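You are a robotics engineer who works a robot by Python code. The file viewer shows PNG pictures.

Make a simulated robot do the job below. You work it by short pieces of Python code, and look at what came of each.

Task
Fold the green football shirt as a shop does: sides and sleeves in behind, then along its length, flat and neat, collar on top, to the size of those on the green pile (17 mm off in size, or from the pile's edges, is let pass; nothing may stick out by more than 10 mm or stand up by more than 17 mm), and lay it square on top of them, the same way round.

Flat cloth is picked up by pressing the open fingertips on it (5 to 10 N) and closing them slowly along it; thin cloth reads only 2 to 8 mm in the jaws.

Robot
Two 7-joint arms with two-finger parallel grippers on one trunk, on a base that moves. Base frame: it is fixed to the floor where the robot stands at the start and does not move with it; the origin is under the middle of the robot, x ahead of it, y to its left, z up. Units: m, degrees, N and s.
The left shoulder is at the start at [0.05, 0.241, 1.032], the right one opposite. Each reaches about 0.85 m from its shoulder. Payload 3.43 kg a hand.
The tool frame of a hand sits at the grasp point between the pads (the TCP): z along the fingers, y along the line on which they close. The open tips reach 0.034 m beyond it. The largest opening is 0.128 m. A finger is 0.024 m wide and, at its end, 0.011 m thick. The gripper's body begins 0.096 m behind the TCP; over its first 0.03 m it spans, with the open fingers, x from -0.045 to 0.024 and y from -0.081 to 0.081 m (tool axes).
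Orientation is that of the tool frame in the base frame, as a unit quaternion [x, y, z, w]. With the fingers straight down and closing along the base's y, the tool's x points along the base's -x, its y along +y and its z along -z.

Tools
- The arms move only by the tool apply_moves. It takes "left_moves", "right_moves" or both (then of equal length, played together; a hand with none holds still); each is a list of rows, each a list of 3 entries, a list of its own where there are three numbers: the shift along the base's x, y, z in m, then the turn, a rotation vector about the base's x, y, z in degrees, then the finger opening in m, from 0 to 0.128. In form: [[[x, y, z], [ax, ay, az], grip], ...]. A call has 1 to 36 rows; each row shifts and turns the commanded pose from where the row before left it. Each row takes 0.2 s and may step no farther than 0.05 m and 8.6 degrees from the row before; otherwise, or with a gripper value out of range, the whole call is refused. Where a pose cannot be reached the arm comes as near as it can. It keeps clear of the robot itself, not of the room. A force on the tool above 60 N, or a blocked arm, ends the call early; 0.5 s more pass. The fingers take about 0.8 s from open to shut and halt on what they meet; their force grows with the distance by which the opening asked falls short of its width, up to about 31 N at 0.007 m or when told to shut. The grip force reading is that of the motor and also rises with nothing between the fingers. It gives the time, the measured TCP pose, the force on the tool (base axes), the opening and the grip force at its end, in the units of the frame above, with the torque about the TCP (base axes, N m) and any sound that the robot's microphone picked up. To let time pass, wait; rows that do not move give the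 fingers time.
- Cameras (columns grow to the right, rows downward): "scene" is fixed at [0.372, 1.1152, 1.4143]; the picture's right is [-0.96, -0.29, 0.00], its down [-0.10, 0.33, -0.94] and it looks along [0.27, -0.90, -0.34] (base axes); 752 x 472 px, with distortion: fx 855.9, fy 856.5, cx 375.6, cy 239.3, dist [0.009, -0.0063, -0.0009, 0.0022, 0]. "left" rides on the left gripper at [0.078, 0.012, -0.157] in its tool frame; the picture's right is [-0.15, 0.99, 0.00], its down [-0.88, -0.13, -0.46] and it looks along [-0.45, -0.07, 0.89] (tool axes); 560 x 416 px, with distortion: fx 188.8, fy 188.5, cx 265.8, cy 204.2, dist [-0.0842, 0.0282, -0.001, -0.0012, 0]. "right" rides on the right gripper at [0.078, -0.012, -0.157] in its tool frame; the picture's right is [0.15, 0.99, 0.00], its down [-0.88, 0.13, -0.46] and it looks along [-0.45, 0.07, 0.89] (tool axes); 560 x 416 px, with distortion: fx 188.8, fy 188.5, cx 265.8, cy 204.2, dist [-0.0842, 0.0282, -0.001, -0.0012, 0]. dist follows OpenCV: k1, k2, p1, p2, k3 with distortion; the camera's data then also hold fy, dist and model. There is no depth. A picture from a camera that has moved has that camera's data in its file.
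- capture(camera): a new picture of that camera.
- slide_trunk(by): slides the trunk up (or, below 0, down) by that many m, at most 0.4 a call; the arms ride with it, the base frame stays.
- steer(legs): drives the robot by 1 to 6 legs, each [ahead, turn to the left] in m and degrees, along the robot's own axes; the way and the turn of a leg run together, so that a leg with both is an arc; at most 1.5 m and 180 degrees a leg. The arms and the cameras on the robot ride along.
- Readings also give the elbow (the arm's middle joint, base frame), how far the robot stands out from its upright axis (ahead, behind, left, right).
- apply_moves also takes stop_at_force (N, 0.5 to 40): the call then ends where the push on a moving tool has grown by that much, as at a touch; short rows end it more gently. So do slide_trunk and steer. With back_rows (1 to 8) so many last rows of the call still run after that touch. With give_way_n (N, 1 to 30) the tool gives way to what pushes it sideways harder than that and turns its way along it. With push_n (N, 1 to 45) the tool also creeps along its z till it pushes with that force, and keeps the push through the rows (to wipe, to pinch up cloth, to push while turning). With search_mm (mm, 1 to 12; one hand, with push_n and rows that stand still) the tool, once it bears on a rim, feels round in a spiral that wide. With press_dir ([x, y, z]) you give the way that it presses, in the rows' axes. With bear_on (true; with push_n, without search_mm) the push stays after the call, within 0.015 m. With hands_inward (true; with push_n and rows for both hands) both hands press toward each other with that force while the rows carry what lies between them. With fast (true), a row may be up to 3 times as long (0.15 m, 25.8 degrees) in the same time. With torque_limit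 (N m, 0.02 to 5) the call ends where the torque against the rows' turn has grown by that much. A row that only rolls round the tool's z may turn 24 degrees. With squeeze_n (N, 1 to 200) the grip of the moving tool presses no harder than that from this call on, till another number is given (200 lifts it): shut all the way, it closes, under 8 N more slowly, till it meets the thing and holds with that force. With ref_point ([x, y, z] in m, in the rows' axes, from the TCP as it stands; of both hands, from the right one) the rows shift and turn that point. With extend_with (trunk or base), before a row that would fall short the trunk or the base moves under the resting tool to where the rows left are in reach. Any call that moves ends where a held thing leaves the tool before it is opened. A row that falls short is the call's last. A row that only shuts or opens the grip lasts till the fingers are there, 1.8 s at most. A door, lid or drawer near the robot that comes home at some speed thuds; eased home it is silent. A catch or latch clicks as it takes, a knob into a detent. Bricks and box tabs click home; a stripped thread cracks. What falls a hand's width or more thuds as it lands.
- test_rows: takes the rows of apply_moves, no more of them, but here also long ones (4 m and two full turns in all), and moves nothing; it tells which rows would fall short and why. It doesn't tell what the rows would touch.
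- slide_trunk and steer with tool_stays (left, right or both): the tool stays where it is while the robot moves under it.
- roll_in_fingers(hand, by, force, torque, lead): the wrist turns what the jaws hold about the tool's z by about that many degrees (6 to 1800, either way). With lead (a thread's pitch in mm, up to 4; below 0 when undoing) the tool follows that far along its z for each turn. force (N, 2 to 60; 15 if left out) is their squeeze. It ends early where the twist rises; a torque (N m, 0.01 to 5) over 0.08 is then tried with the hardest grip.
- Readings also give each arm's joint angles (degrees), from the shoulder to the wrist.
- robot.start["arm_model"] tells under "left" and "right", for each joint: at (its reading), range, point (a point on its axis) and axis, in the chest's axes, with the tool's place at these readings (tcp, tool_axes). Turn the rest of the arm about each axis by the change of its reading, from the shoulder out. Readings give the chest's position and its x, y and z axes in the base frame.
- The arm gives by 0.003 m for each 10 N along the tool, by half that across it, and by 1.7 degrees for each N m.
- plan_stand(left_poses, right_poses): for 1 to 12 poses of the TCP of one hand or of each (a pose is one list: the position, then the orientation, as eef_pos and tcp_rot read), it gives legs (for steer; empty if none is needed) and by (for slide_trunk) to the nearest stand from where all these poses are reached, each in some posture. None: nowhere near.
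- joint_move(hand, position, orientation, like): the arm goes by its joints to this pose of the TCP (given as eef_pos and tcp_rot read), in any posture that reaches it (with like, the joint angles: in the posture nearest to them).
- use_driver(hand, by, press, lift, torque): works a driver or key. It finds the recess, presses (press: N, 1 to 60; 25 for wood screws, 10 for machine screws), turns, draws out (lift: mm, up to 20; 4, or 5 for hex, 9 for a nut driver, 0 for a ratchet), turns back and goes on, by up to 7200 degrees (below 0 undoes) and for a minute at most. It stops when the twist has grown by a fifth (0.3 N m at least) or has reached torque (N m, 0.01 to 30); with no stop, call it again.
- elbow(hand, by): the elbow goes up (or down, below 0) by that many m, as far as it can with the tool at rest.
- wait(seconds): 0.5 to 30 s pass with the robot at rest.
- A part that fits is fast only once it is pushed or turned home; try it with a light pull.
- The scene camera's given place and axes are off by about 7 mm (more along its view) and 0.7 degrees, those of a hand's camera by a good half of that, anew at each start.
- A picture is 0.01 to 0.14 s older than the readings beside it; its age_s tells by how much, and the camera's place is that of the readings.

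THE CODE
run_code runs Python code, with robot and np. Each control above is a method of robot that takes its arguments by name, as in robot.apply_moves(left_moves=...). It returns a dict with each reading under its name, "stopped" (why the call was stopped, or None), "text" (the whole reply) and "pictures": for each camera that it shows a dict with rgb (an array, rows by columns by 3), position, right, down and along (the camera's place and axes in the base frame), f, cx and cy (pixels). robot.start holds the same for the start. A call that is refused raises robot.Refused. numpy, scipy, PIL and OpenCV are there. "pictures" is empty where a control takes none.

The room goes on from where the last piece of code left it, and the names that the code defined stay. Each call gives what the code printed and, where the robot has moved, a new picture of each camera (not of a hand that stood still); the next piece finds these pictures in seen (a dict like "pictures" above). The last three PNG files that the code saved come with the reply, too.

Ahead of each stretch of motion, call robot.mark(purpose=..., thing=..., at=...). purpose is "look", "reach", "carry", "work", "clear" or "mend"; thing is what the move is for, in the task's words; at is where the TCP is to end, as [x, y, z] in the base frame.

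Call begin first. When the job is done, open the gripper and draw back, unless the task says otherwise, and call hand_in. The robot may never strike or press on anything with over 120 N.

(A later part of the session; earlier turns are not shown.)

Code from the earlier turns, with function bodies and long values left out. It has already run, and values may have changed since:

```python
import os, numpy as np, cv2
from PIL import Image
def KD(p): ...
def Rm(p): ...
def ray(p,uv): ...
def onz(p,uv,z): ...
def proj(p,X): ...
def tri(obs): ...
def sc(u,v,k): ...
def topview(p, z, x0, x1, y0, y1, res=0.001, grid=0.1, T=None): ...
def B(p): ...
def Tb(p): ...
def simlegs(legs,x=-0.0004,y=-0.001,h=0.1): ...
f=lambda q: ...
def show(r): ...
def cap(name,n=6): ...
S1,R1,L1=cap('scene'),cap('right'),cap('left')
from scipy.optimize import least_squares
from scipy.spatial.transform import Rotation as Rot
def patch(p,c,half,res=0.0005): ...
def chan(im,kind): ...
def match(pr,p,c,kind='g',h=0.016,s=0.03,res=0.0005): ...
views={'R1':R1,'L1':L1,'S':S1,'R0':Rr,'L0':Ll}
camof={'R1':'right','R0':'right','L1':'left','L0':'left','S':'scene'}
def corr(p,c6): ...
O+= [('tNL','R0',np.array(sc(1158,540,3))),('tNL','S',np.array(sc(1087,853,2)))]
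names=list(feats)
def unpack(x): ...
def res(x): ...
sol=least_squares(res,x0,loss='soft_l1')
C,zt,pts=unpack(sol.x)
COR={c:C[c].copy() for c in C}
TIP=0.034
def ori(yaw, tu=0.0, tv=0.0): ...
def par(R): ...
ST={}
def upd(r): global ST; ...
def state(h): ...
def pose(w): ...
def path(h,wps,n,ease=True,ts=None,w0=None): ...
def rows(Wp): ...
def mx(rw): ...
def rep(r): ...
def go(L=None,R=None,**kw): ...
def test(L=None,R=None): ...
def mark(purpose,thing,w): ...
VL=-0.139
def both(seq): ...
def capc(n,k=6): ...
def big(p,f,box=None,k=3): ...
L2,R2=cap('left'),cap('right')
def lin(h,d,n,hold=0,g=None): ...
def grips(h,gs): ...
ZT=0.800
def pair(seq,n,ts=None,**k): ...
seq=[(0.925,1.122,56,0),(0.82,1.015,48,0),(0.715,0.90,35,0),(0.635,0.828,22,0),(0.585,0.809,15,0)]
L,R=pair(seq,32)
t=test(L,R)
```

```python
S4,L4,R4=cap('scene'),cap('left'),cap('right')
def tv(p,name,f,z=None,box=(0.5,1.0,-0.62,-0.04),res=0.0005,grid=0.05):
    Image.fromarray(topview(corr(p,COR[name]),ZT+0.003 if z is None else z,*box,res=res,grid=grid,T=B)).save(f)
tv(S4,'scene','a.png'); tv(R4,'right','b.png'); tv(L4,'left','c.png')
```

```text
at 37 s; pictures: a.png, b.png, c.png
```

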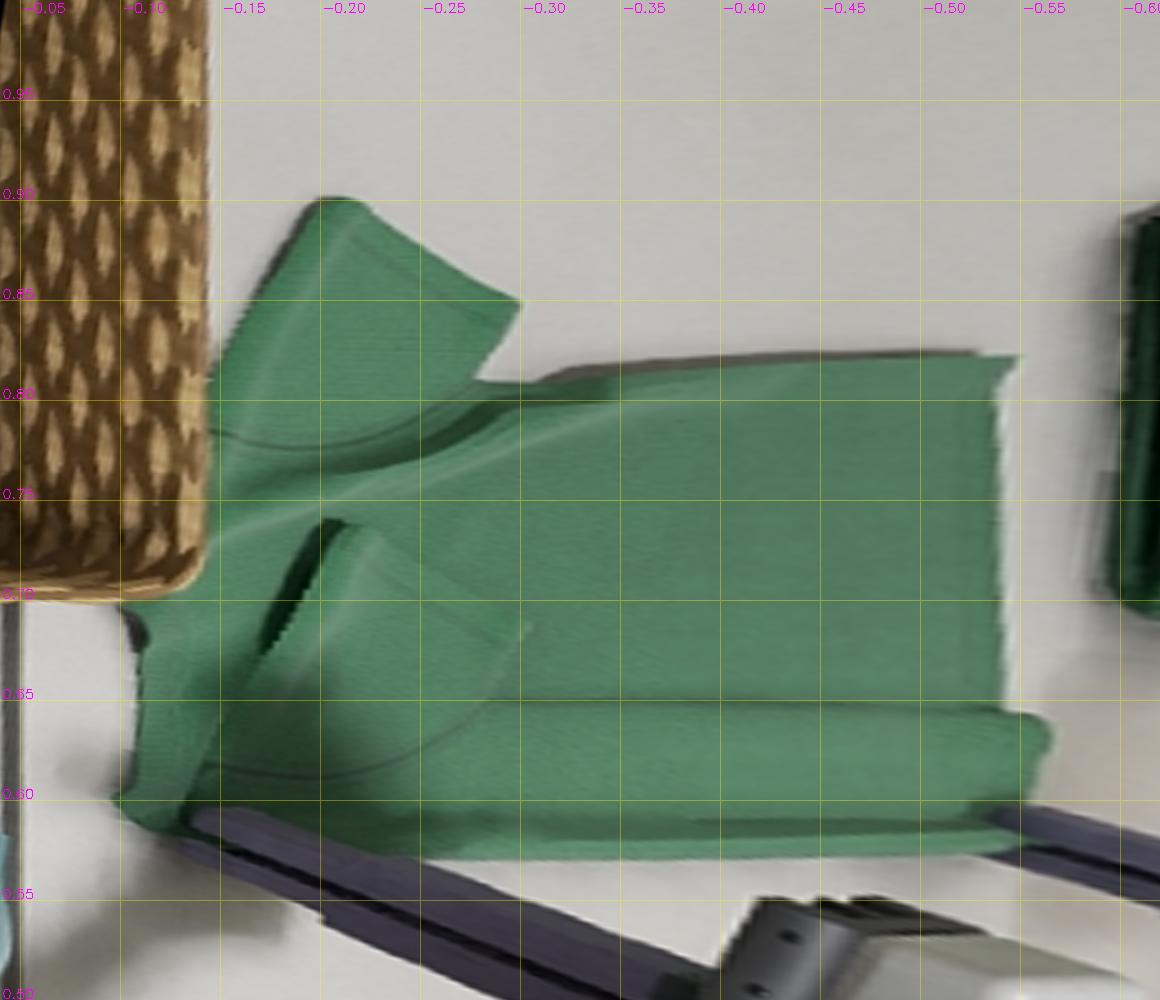

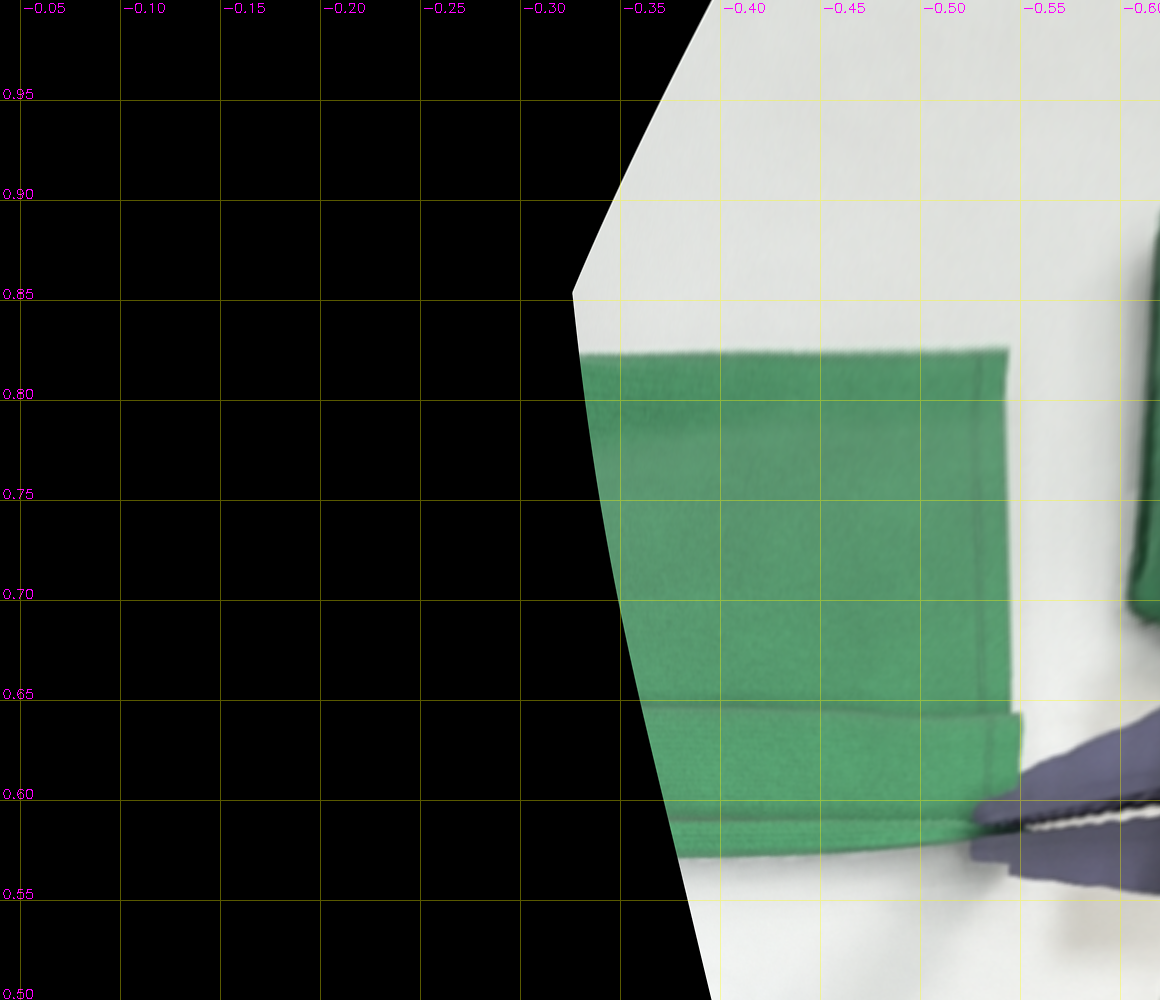

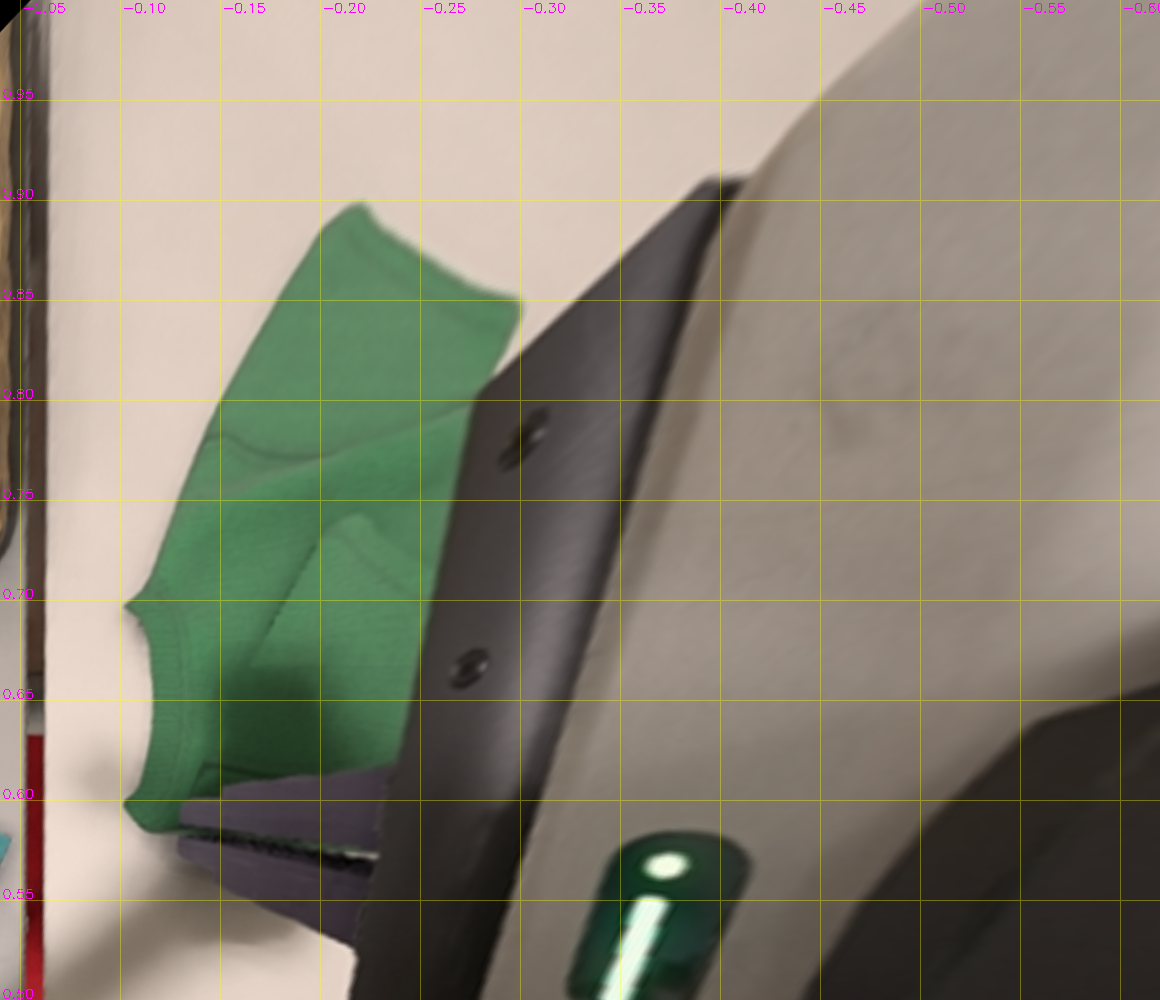

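```python
def cat(*ps):
    out=[ps[0]]
    for p in ps[1:]: out.append(p[1:])
    return np.vstack(out)
def rel(h,d,g,n=2,hold=1):
    w=state(h); out=[w.copy()]
    for i in range(n):
        w=w.copy(); w[:3]+=np.array(d)/n; w[6]=g; out.append(w)
    return np.array(out+[w]*hold)
l0=rel('left',[0,0,0.005],0.036,2,2); r0=rel('right',[0,0,0.005],0.036,2,2)
l1=path('left',[[0.592,-0.142,0.86,90,10,0,0.036],[0.70,-0.16,0.93,90,3,0,0.034],[0.80,-0.19,0.93,90,0,0,0.032]],14,w0=l0[-1])
r1=path('right',[[0.590,-0.535,0.86,90,10,0,0.036],[0.67,-0.53,0.93,90,3,0,0.034],[0.75,-0.525,0.93,90,0,0,0.032]],14,w0=r0[-1])
L,R=cat(l0,l1),cat(r0,r1); print(mx(rows(L)),mx(rows(R)))
t=test(L,R)
if 'every row' in t['text']:
    mark('clear','green football shirt',l1[3]); r=go(L[:9],R[:9]) if False else None
    mark('reach','far sleeve and hem corner of the green football shirt',L[-1])
    r=go(L,R)
    S5,L5,R5=cap('scene'),cap('left'),cap('right')
    tv(S5,'scene','a.png'); tv(R5,'right','b.png'); tv(L5,'left','c.png')
```

```text
(np.float64(0.029), np.float64(2.2)) (np.float64(0.0241), np.float64(1.99))
every row is in reach
stopped None t 41.2 base [0.4295, -0.3159, 25.2] chest z 1.031
  left [ 0.8001 -0.1894  0.9297] [89.6 -0.2 -0.4] F [-0.8  1.8  0.5] w 0.0333 gf 0.1 q [118.6, 36.4, -108.2, 67.8, 111.6, -98.0, -61.1] elb [ 0.53 -0.06  1.15]
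  right [ 0.7501 -0.5256  0.9295] [90.1 -0.1 -0.2] F [-0.7 -0.6  1.6] w 0.033 gf 0.1 q [124.0, 12.1, -111.8, 72.9, -54.5, 88.5, -36.3] elb [ 0.56 -0.76  1.2 ]
  >> ["left joints allow a turn about the tool's z of: [110.0, -240.0]", "right joints allow a turn about the tool's z of: [220.0, -140.0]"]
at 41 s; pictures: scene, right, left, a.png, b.png, c.png
```

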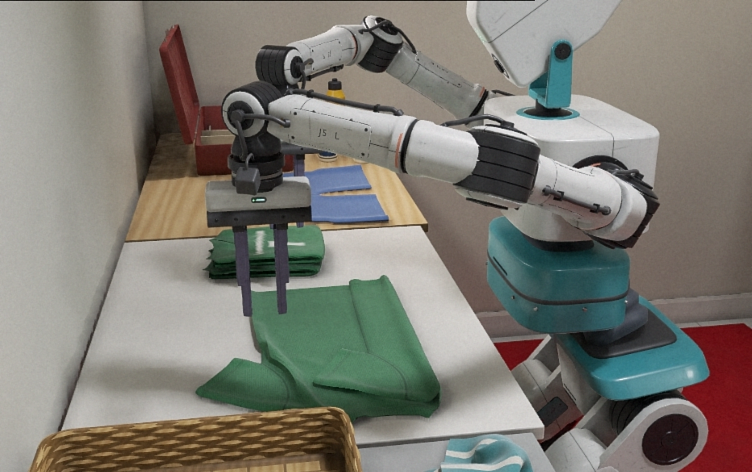

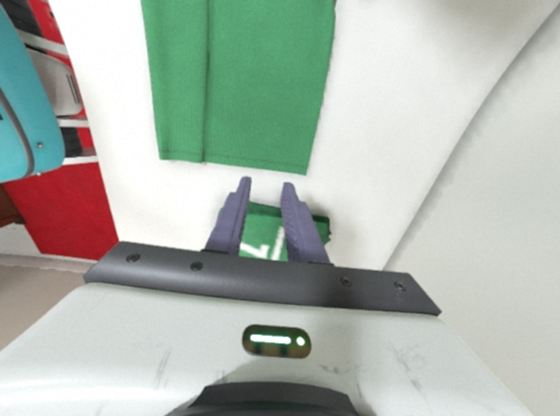

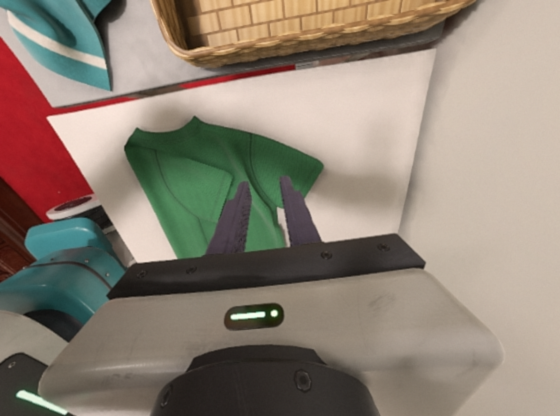

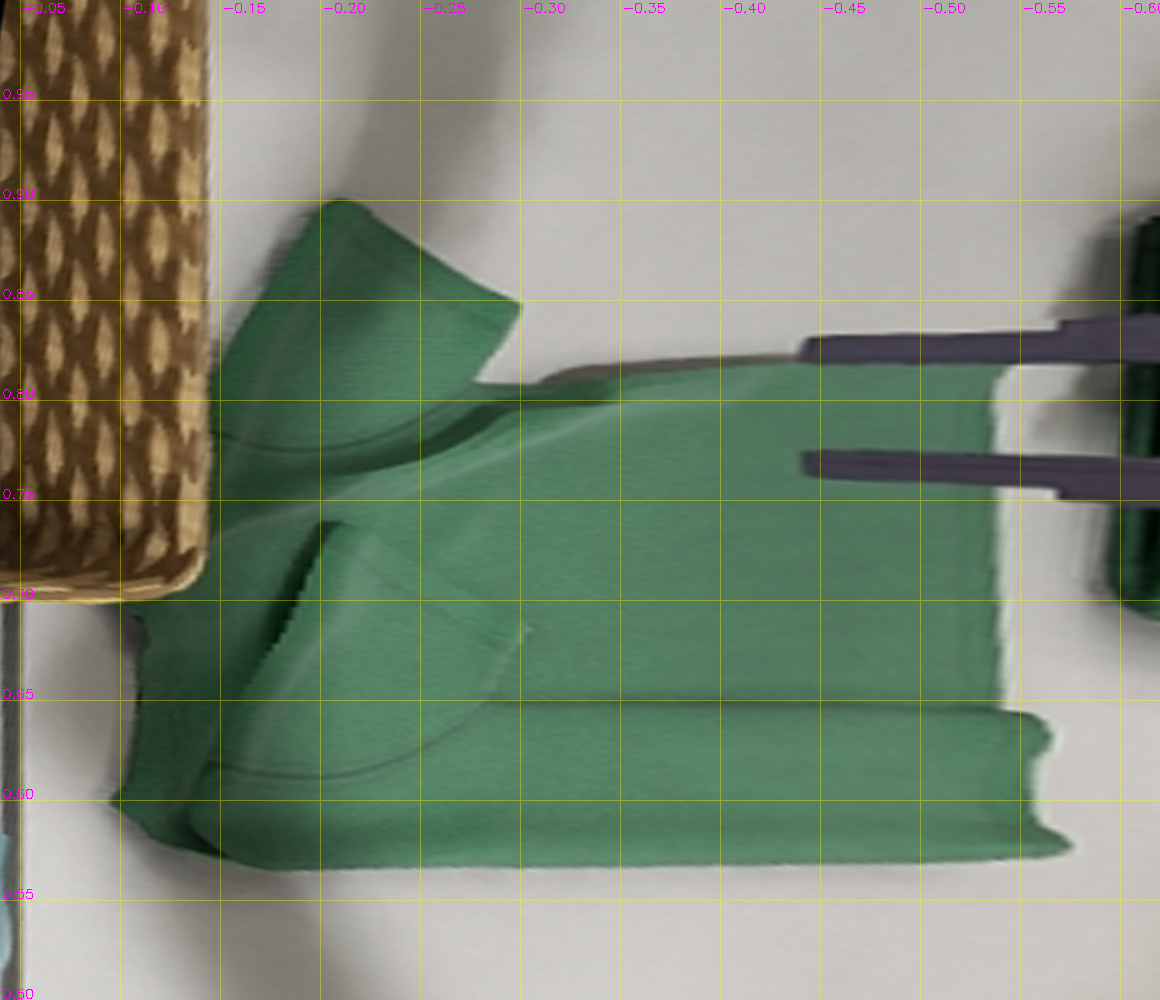

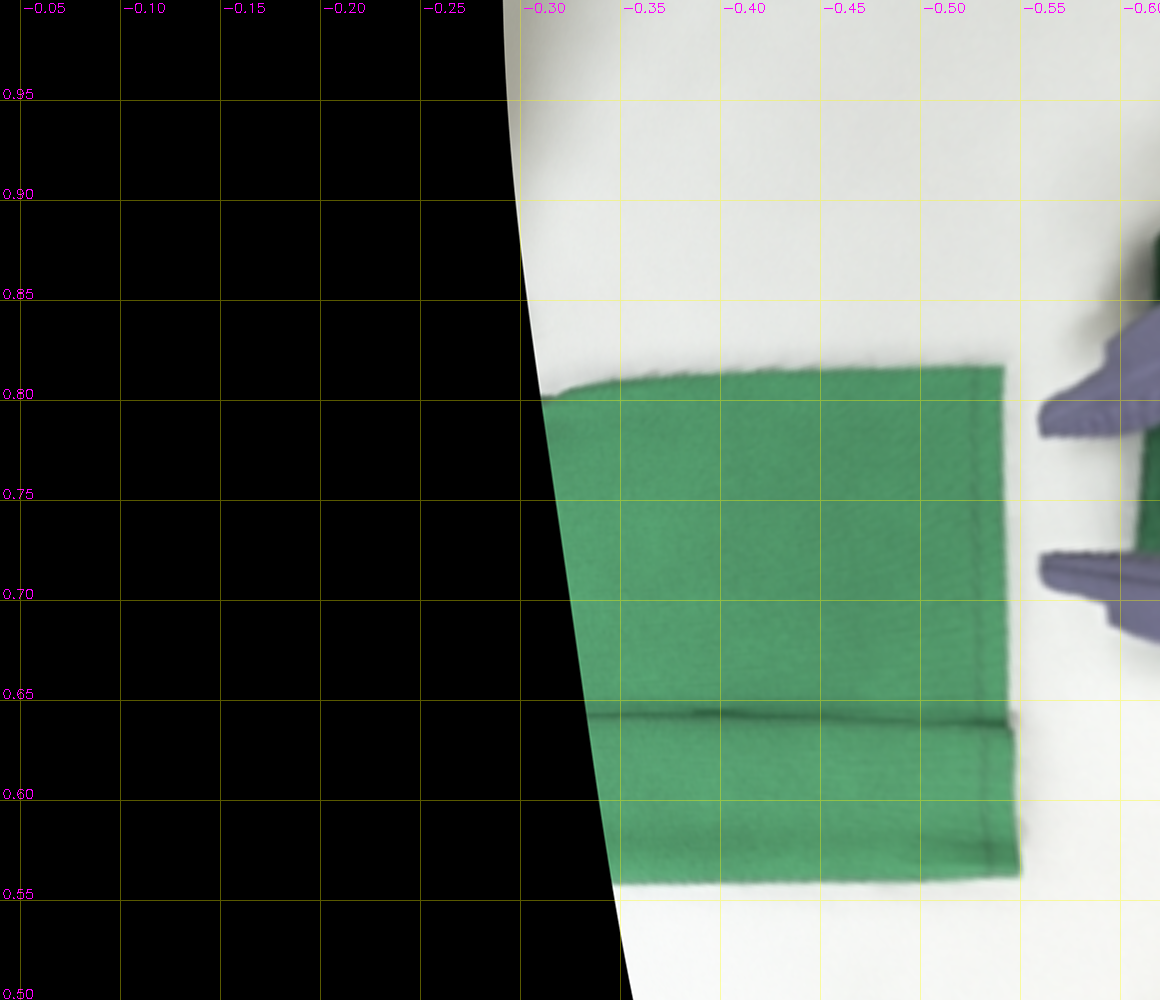

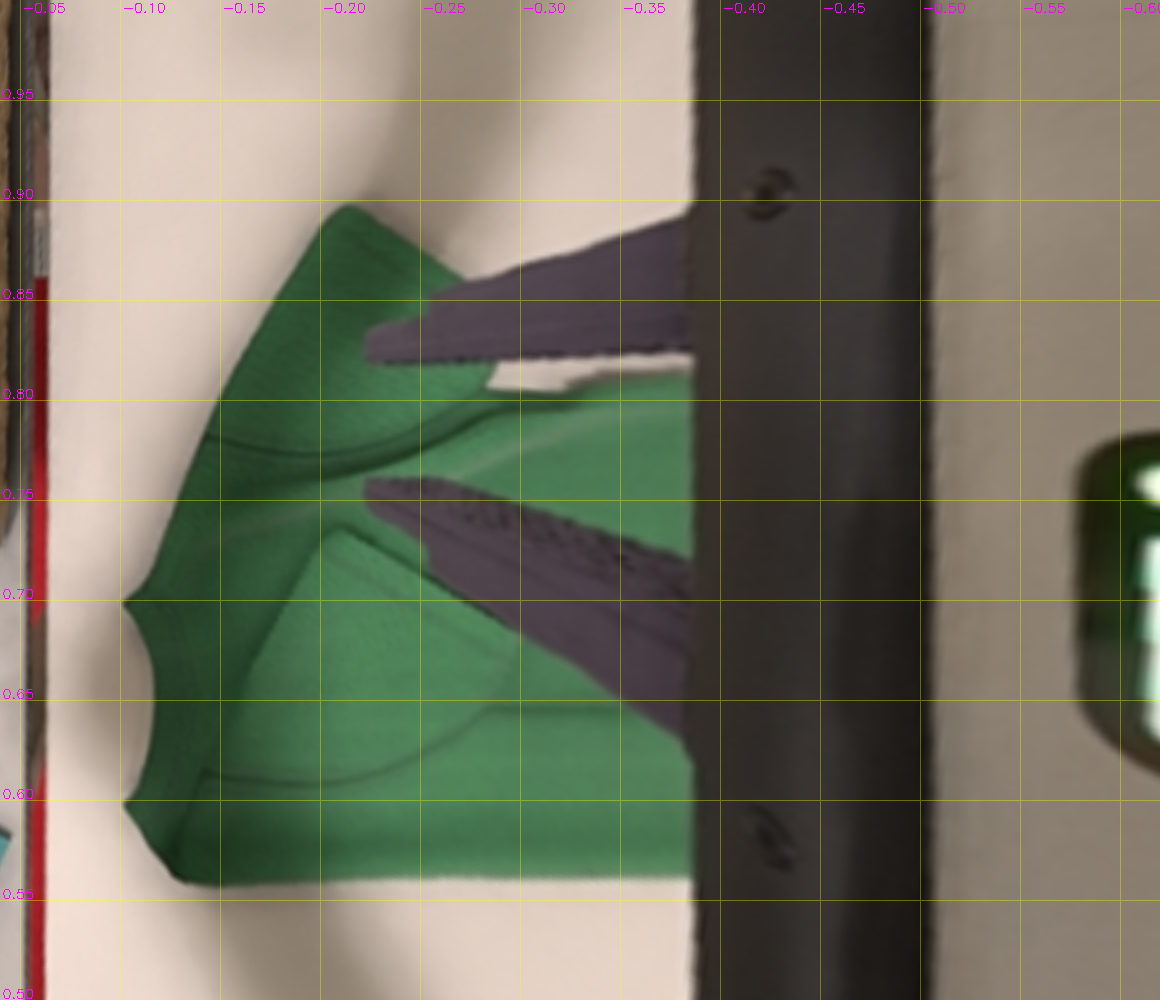

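```python
views.update({'L2':L2,'R2':R2,'L4':L4,'L5':L5,'R5':R5,'R4':R4}); camof.update({'L2':'left','L4':'left','L5':'left','R2':'right','R5':'right','R4':'right'})
VC={v:corr(views[v],COR[camof[v]]) for v in views}
O2=list(O)
def addm(n,ref,v,kind='g',h=0.012,s=0.012):
    c=pts[n].copy()
    # template centred on the pixel observed in ref
    uvr=[o[2] for o in O2 if o[0]==n and o[1]==ref][0]
    c=Tb(onz(VC[ref],uvr,c[2]))[0]
    uv,sco,cc=match(VC[ref],VC[v],c,kind,h=h,s=s); print(n,v,np.round(uv,1),round(sco,3),np.round((cc-c)[:2]*1000,1))
    if sco>0.9: O2.append((n,v,uv))
for n in ('barN','slN2','neckF','slN1'): addm(n,'R1','L2')
addm('barF','R1','L2',h=0.008)
for n in ('hemN','hemF'): addm(n,'R1','R2',h=0.012)
for v in ('L4','L5'): addm('tNL','L1',v,'t',h=0.008)
big(L5,'a.png',(200,150,340,250),10); big(R5,'b.png',(200,150,340,250),10)
big(S5,'c.png',(215,270,315,330),12)
print(proj(VC['S'],B([[0.8001+s*0.01665,-0.1894+t*0.012,0.9297] for s in(-1,1) for t in (1,-1)])))
```

```text
barN L2 [160.4 239.8] 0.947 [-3.  -1.5]
slN2 L2 [ 52.3 256.9] 0.993 [-7.  -3.5]
neckF L2 [228.9 153.8] 0.98 [0. 4.]
slN1 L2 [105.7 285.2] 0.315 [-12.  12.]
barF L2 [256.8 229. ] 0.946 [-3. -1.]
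hemN R2 [ 46.1 165.3] 0.994 [-8.5 -1.5]
hemF R2 [325.9 204.6] 0.919 [-2.5  0. ]
tNL L4 [113.1 143. ] 0.993 [0.5 0.5]
tNL L5 [ 46.7 118.5] 0.995 [-2.  1.]
[[277.8497 312.1434]
 [276.9233 304.5068]
 [252.1928 313.9515]
 [251.7638 306.2475]]
at 41 s; pictures: a.png, b.png, c.png
```

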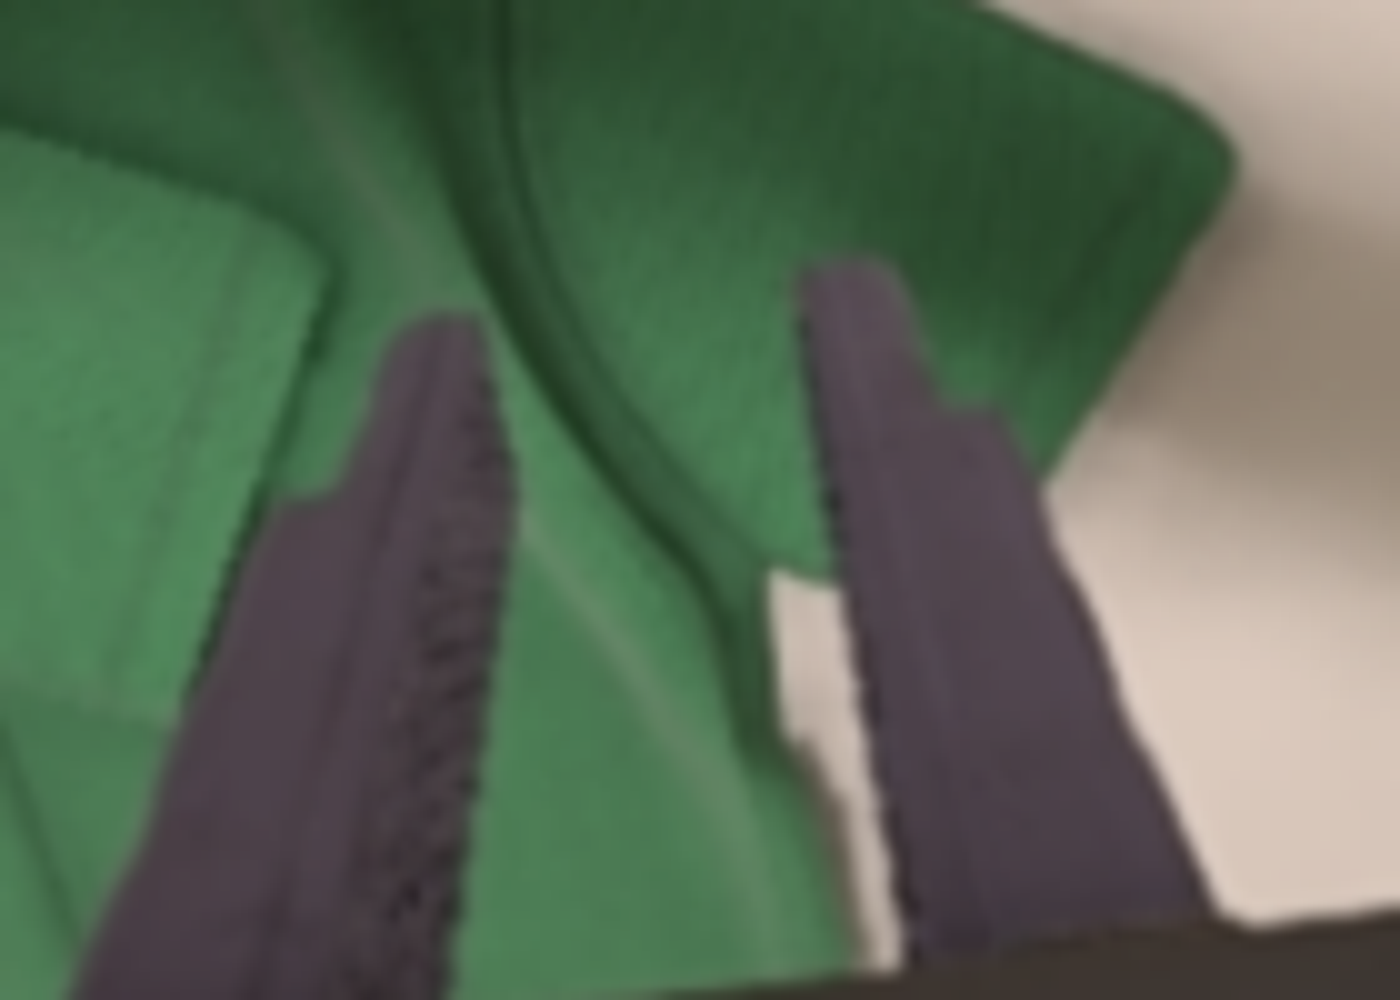

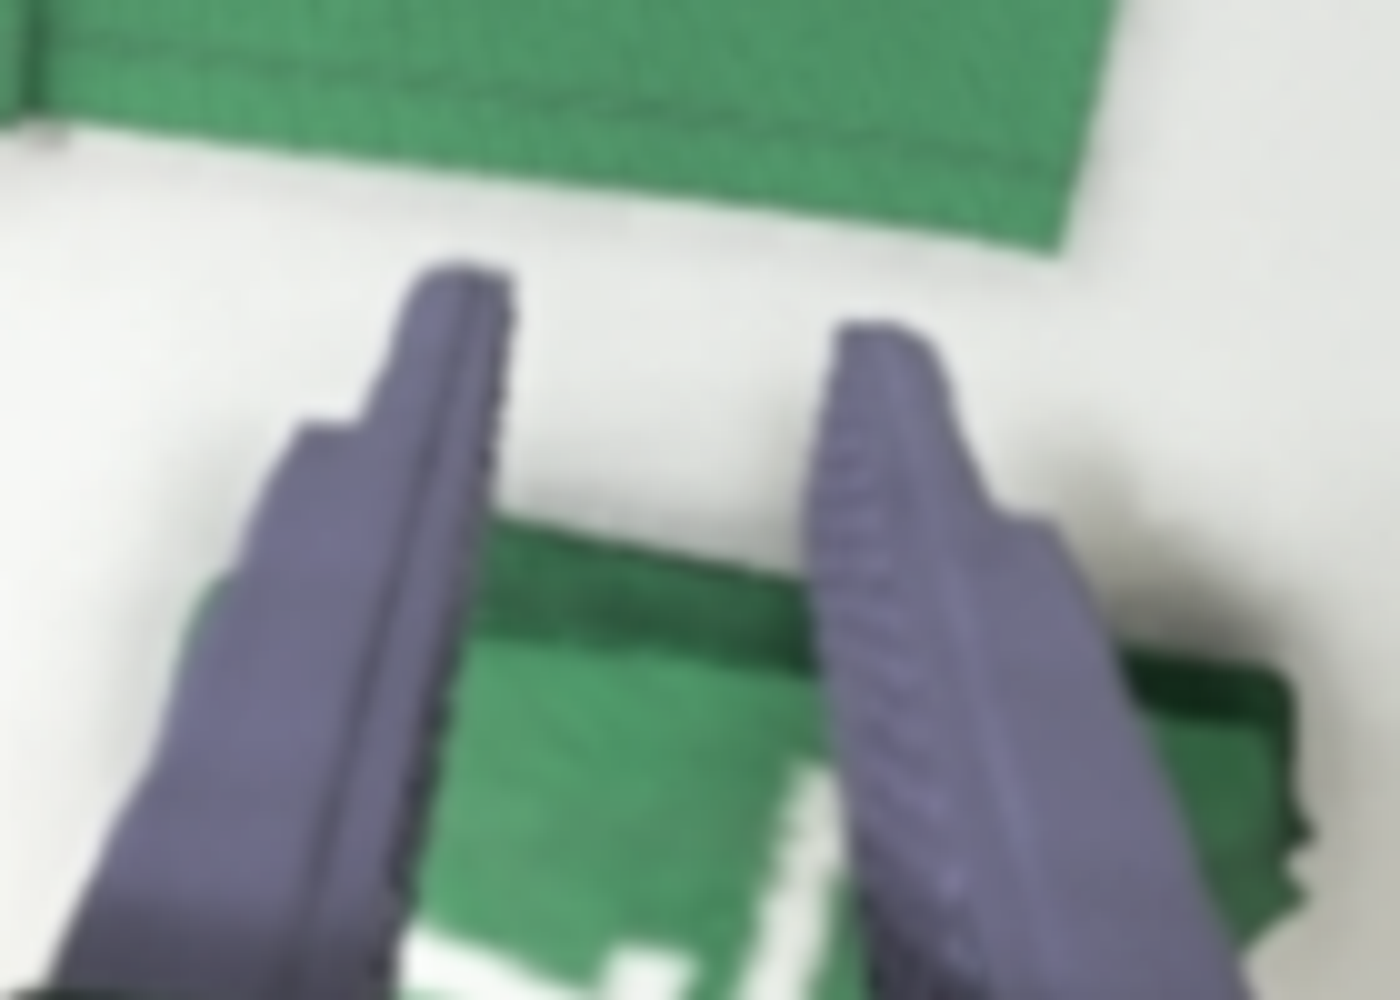

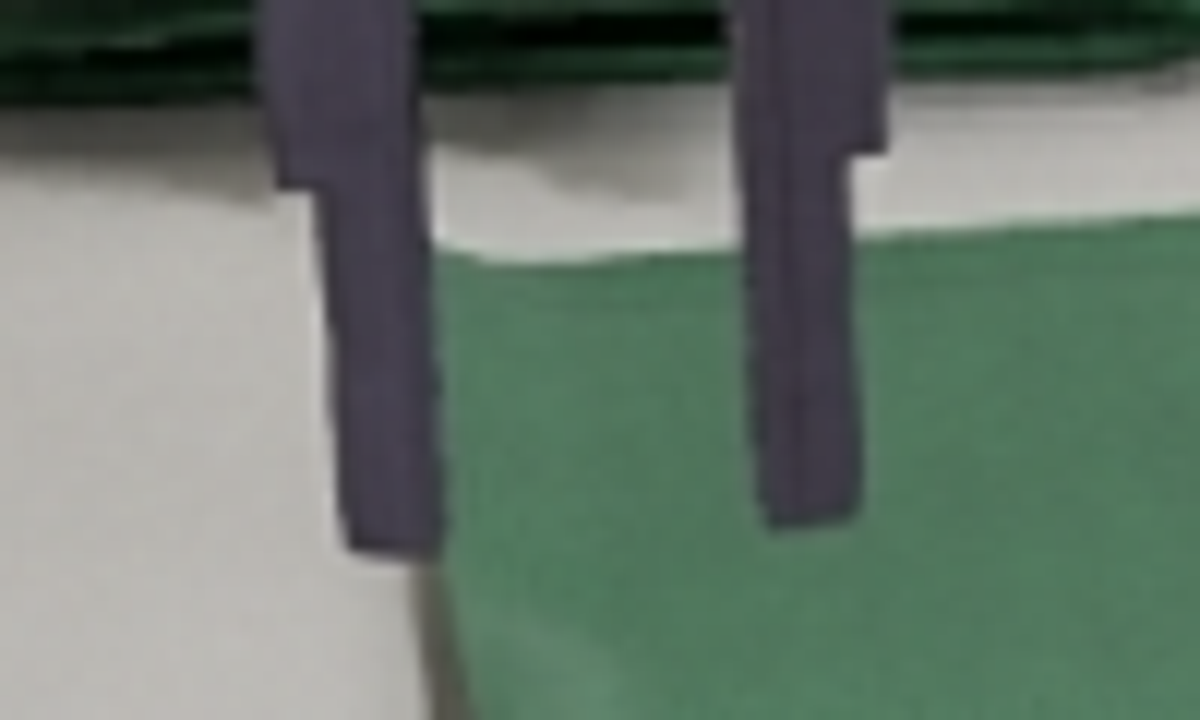

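```python
def toolpt(st,h,loc): return np.array(st[h+'_eef_pos'])+Rot.from_quat(st[h+'_tcp_rot']).apply(loc)
def sb(u,v,k,o): return np.array(sc(u,v,k))+o
KN=[('L5',toolpt(ST,'left',[0.012,-0.01665,TIP]),sb(480,314,10,(200,150)),0.4),('L5',toolpt(ST,'left',[0.012,0.01665,TIP]),sb(800,266,10,(200,150)),0.4),
('R5',toolpt(ST,'right',[0.012,-0.0165,TIP]),sb(513,271,10,(200,150)),0.4),('R5',toolpt(ST,'right',[0.012,0.0165,TIP]),sb(838,323,10,(200,150)),0.4),
('S',toolpt(ST,'left',[0.012,-0.01665,TIP]),sb(765,531,12,(215,270)),0.6),('S',toolpt(ST,'left',[0.012,0.01665,TIP]),sb(440,562,12,(215,270)),0.6),
('L0',toolpt(robot.start,'left',[0.012,-0.064,TIP]),sb(624,561,3,0),0.6),('L0',toolpt(robot.start,'left',[0.012,0.064,TIP]),sb(972,513,3,0),0.6),
('R0',toolpt(robot.start,'right',[0.012,-0.064,TIP]),sb(622,513,3,0),0.6),('R0',toolpt(robot.start,'right',[0.012,0.064,TIP]),sb(980,565,3,0),0.6)]
O=O2
def res2(x):
    out=list(res(x)); C,zt,pts=unpack(x)
    for v,X,uv,s in KN: out+=list((proj(corr(views[v],C[camof[v]]),X)[0]-uv)/s)
    out.append((zt-0.7995)/0.0015)
    return np.array(out)
sol=least_squares(res2,sol.x,loss='soft_l1'); C,zt,pts=unpack(sol.x)
print('zt',zt,sol.cost)
for c in C: print(c,C[c][:3]*1000,np.degrees(C[c][3:]))
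for n in names: print(n,pts[n])
print(np.round(res2(sol.x)[-21:],1)); print(np.round(res2(sol.x)[:2*len(O)],1))
COR={c:C[c].copy() for c in C}
tv(R1,'right','a.png',z=0.832,box=(0.64,0.94,-0.84,-0.54),res=0.0003,grid=0.02)
tv(R5,'right','b.png',z=0.804,box=(0.53,0.87,-0.64,-0.3),res=0.0004,grid=0.02); tv(L5,'left','c.png',z=0.804,box=(0.53,0.93,-0.40,-0.06),res=0.0004,grid=0.02)
```

```text
zt 0.7995967433290129 39.699072489161125
left [-0.1396 -0.805  -6.1868] [ 0.2455 -0.1862  0.0612]
right [ 2.0595 -1.5483  1.9516] [0.2229 0.5458 0.164 ]
scene [-4.706  -0.2646  8.7503] [ 0.3607 -0.4537 -0.3787]
hemN [ 0.5939 -0.5459  0.8029]
hemF [ 0.9249 -0.5476  0.8027]
slN1 [ 0.5572 -0.2974  0.8021]
slN2 [ 0.502  -0.2096  0.8028]
pitN [ 0.594  -0.2835  0.8021]
barN [ 0.6906 -0.2006  0.8027]
barF [ 0.8303 -0.2002  0.8029]
7a [ 0.7607 -0.2281  0.8028]
7b [ 0.7541 -0.2851  0.8026]
neckF [ 0.816  -0.0976  0.8024]
tNL [ 0.4532 -0.0642  0.7995]
p7a [ 0.7682 -0.6948  0.8323]
p7b [ 0.7119 -0.6865  0.8316]
pbarR [ 0.7928 -0.7655  0.8346]
pbarL [ 0.7979 -0.6284  0.8395]
[ 3.4 -1.1 -1.5  0.5  4.8  1.4  0.6 -0.8 -1.4  0.2  0.8 -1.   0.1 -0.1 -2.4 -0.1 -1.2  0.9 -2.4 -0.1  0.1]
[-0.4  0.2 -1.5  0.3  1.6  0.  -0.1  0.4  0.1  0.4  0.5 -0.3  0.1 -1.  -2.   1.8  0.2  1.5 -1.1  1.2  0.5 -0.2 -0.4 -0.3 -1.8 -0.4 -1.   0.7  0.3
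 -0.3  0.4  0.5  0.7 -0.1 -0.6  1.  -0.3  0.   0.7  0.   0.8  0.2  0.5 -1.2 -0.  -0.8 -0.6  0.4 -0.3 -0.5  0.3  0.3  0.   0.1 -0.3 -0.2  0.4  0.2
  0.1 -0.2  0.6  0.5  1.7 -0.3 -1.2  0.5  0.3  0.4  1.4 -0.1 -0.1 -0.2  0.3  0.2 -0.  -0.2 -0.1  0.3  0.1 -0.3  0.2 -0.1 -0.1 -0.2  0.2  0.2  0.1
 -0.   0.  -0.1 -0.1 -0.  -0.6  0.4  0.2 -0.8  0.2  0.2  0.2 -2.1  0.1  0.5  0.4  0.2  0.2 -0.7 -0.1 -0.  -0.7  0.3 -1.  -0.1]
at 41 s; pictures: a.png, b.png, c.png
```

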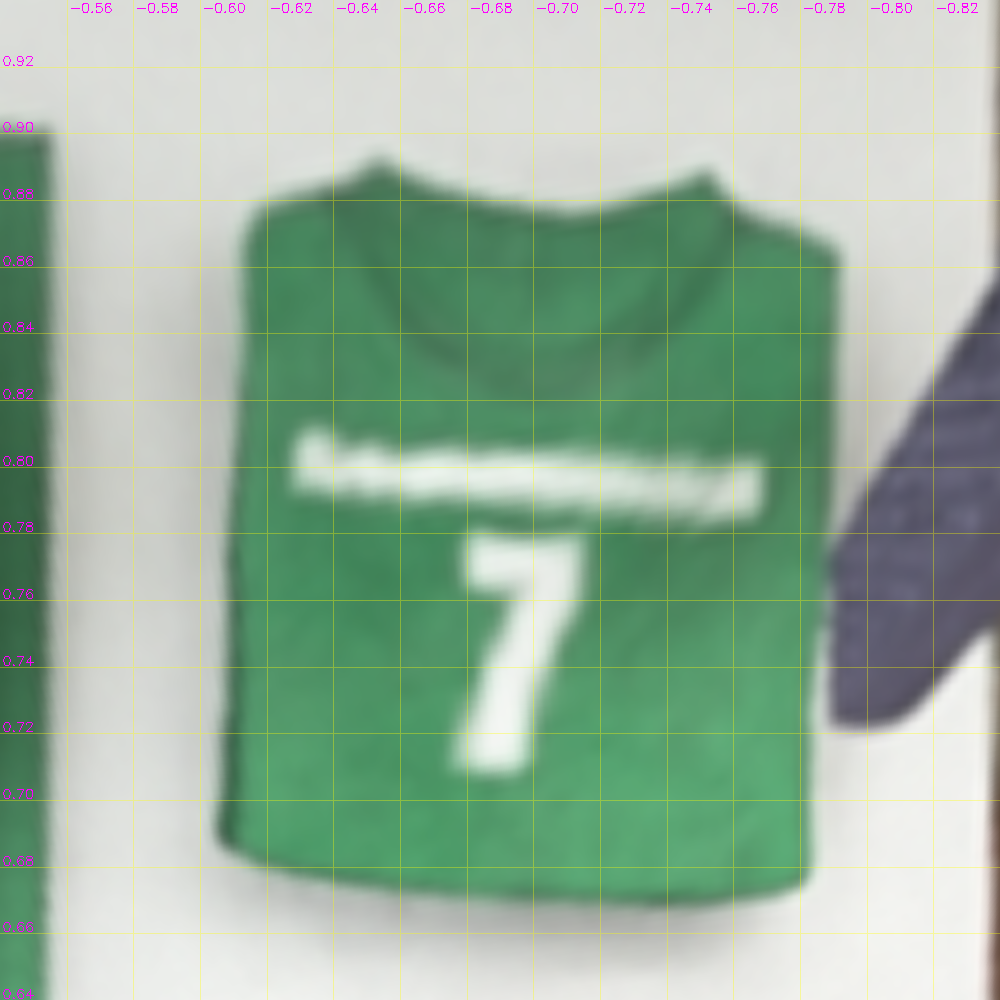

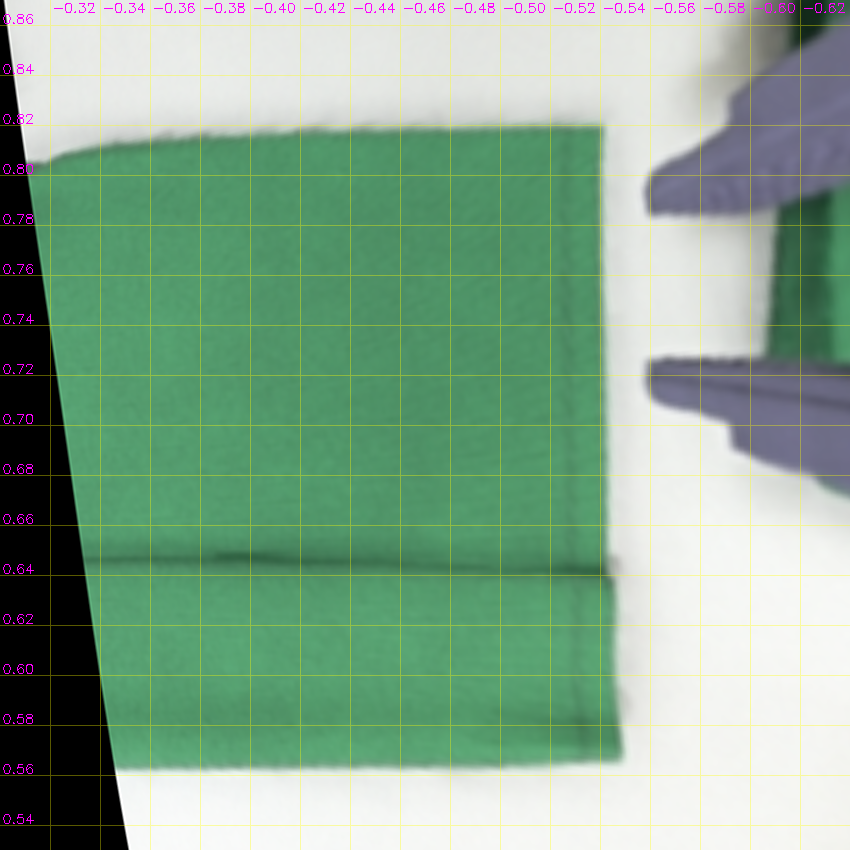

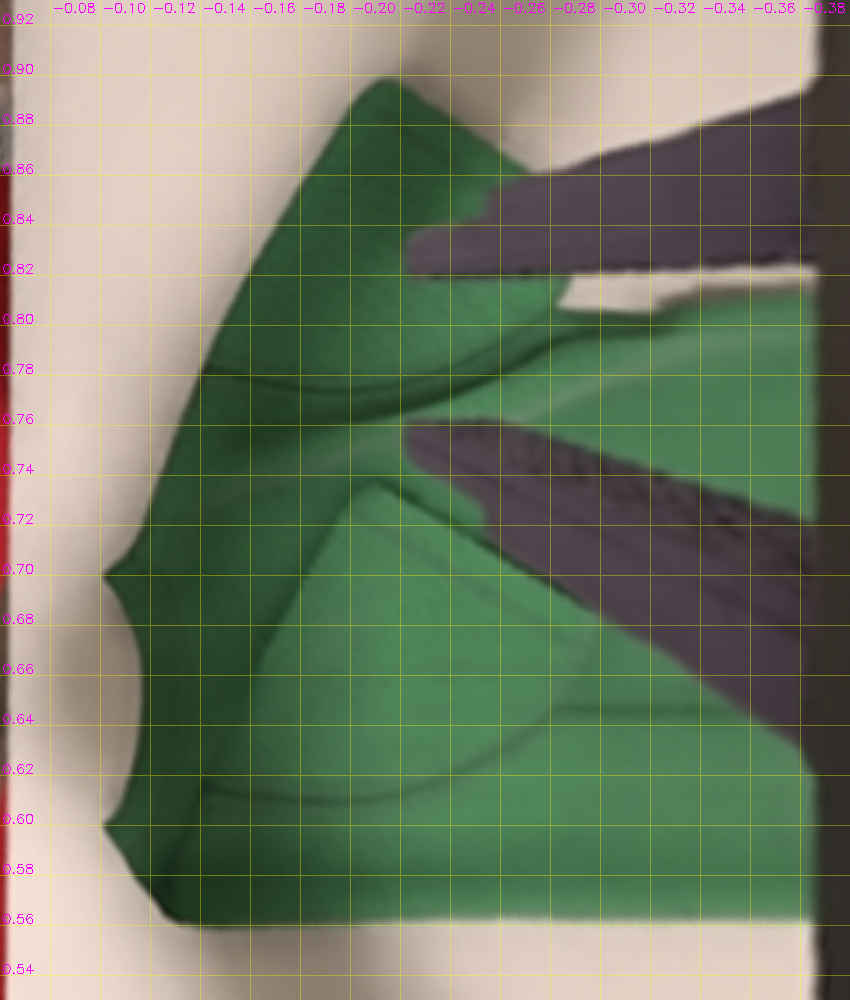

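```python
G1=0.031
wl=[0.8705,-0.239,0.813,58,-1.7,1.06,G1]; wr=[0.808,-0.527,0.813,90,-2,0,G1]
L=path('left',[[0.862,-0.232,0.86,64,-1,0.7,G1],wl],9,ts=[0.6,1]); R=path('right',[[0.80,-0.527,0.86,90,-1.5,0,G1],wr],9,ts=[0.6,1])
print(mx(rows(L)),mx(rows(R)))
t=test(L,R)
if 'every row' in t['text']:
    mark('reach','far sleeve and hem corner of the green football shirt',wl)
    r=go(L,R)
    L6,R6=cap('left'),cap('right')
    tv(R6,'right','b.png',z=0.806,box=(0.72,0.88,-0.60,-0.44),res=0.0002,grid=0.02); tv(L6,'left','c.png',z=0.804,box=(0.76,0.94,-0.33,-0.15),res=0.0002,grid=0.02)
```

```text
(np.float64(0.0282), np.float64(7.3)) (np.float64(0.0226), np.float64(0.38))
every row is in reach
stopped None t 43.4 base [0.4295, -0.3159, 25.2] chest z 1.0318
  left [ 0.8705 -0.2392  0.8132] [58.3 -1.3  1.2] F [0.1 0.9 0.4] w 0.0304 gf 0.0 q [101.9, 19.8, -108.0, 45.6, 107.2, -89.8, -97.9] elb [ 0.59 -0.14  1.09]
  right [ 0.8084 -0.5269  0.8126] [89.9 -2.  -0. ] F [-1.1  0.9 -0.5] w 0.033 gf 0.1 q [109.0, 6.3, -116.8, 59.0, -59.3, 81.5, -44.6] elb [ 0.6  -0.73  1.12]
  >> ["left joints allow a turn about the tool's z of: [70.0, -280.0]", "right joints allow a turn about the tool's z of: [230.0, -130.0]"]
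at 43 s; pictures: scene, right, left, b.png, c.png
```

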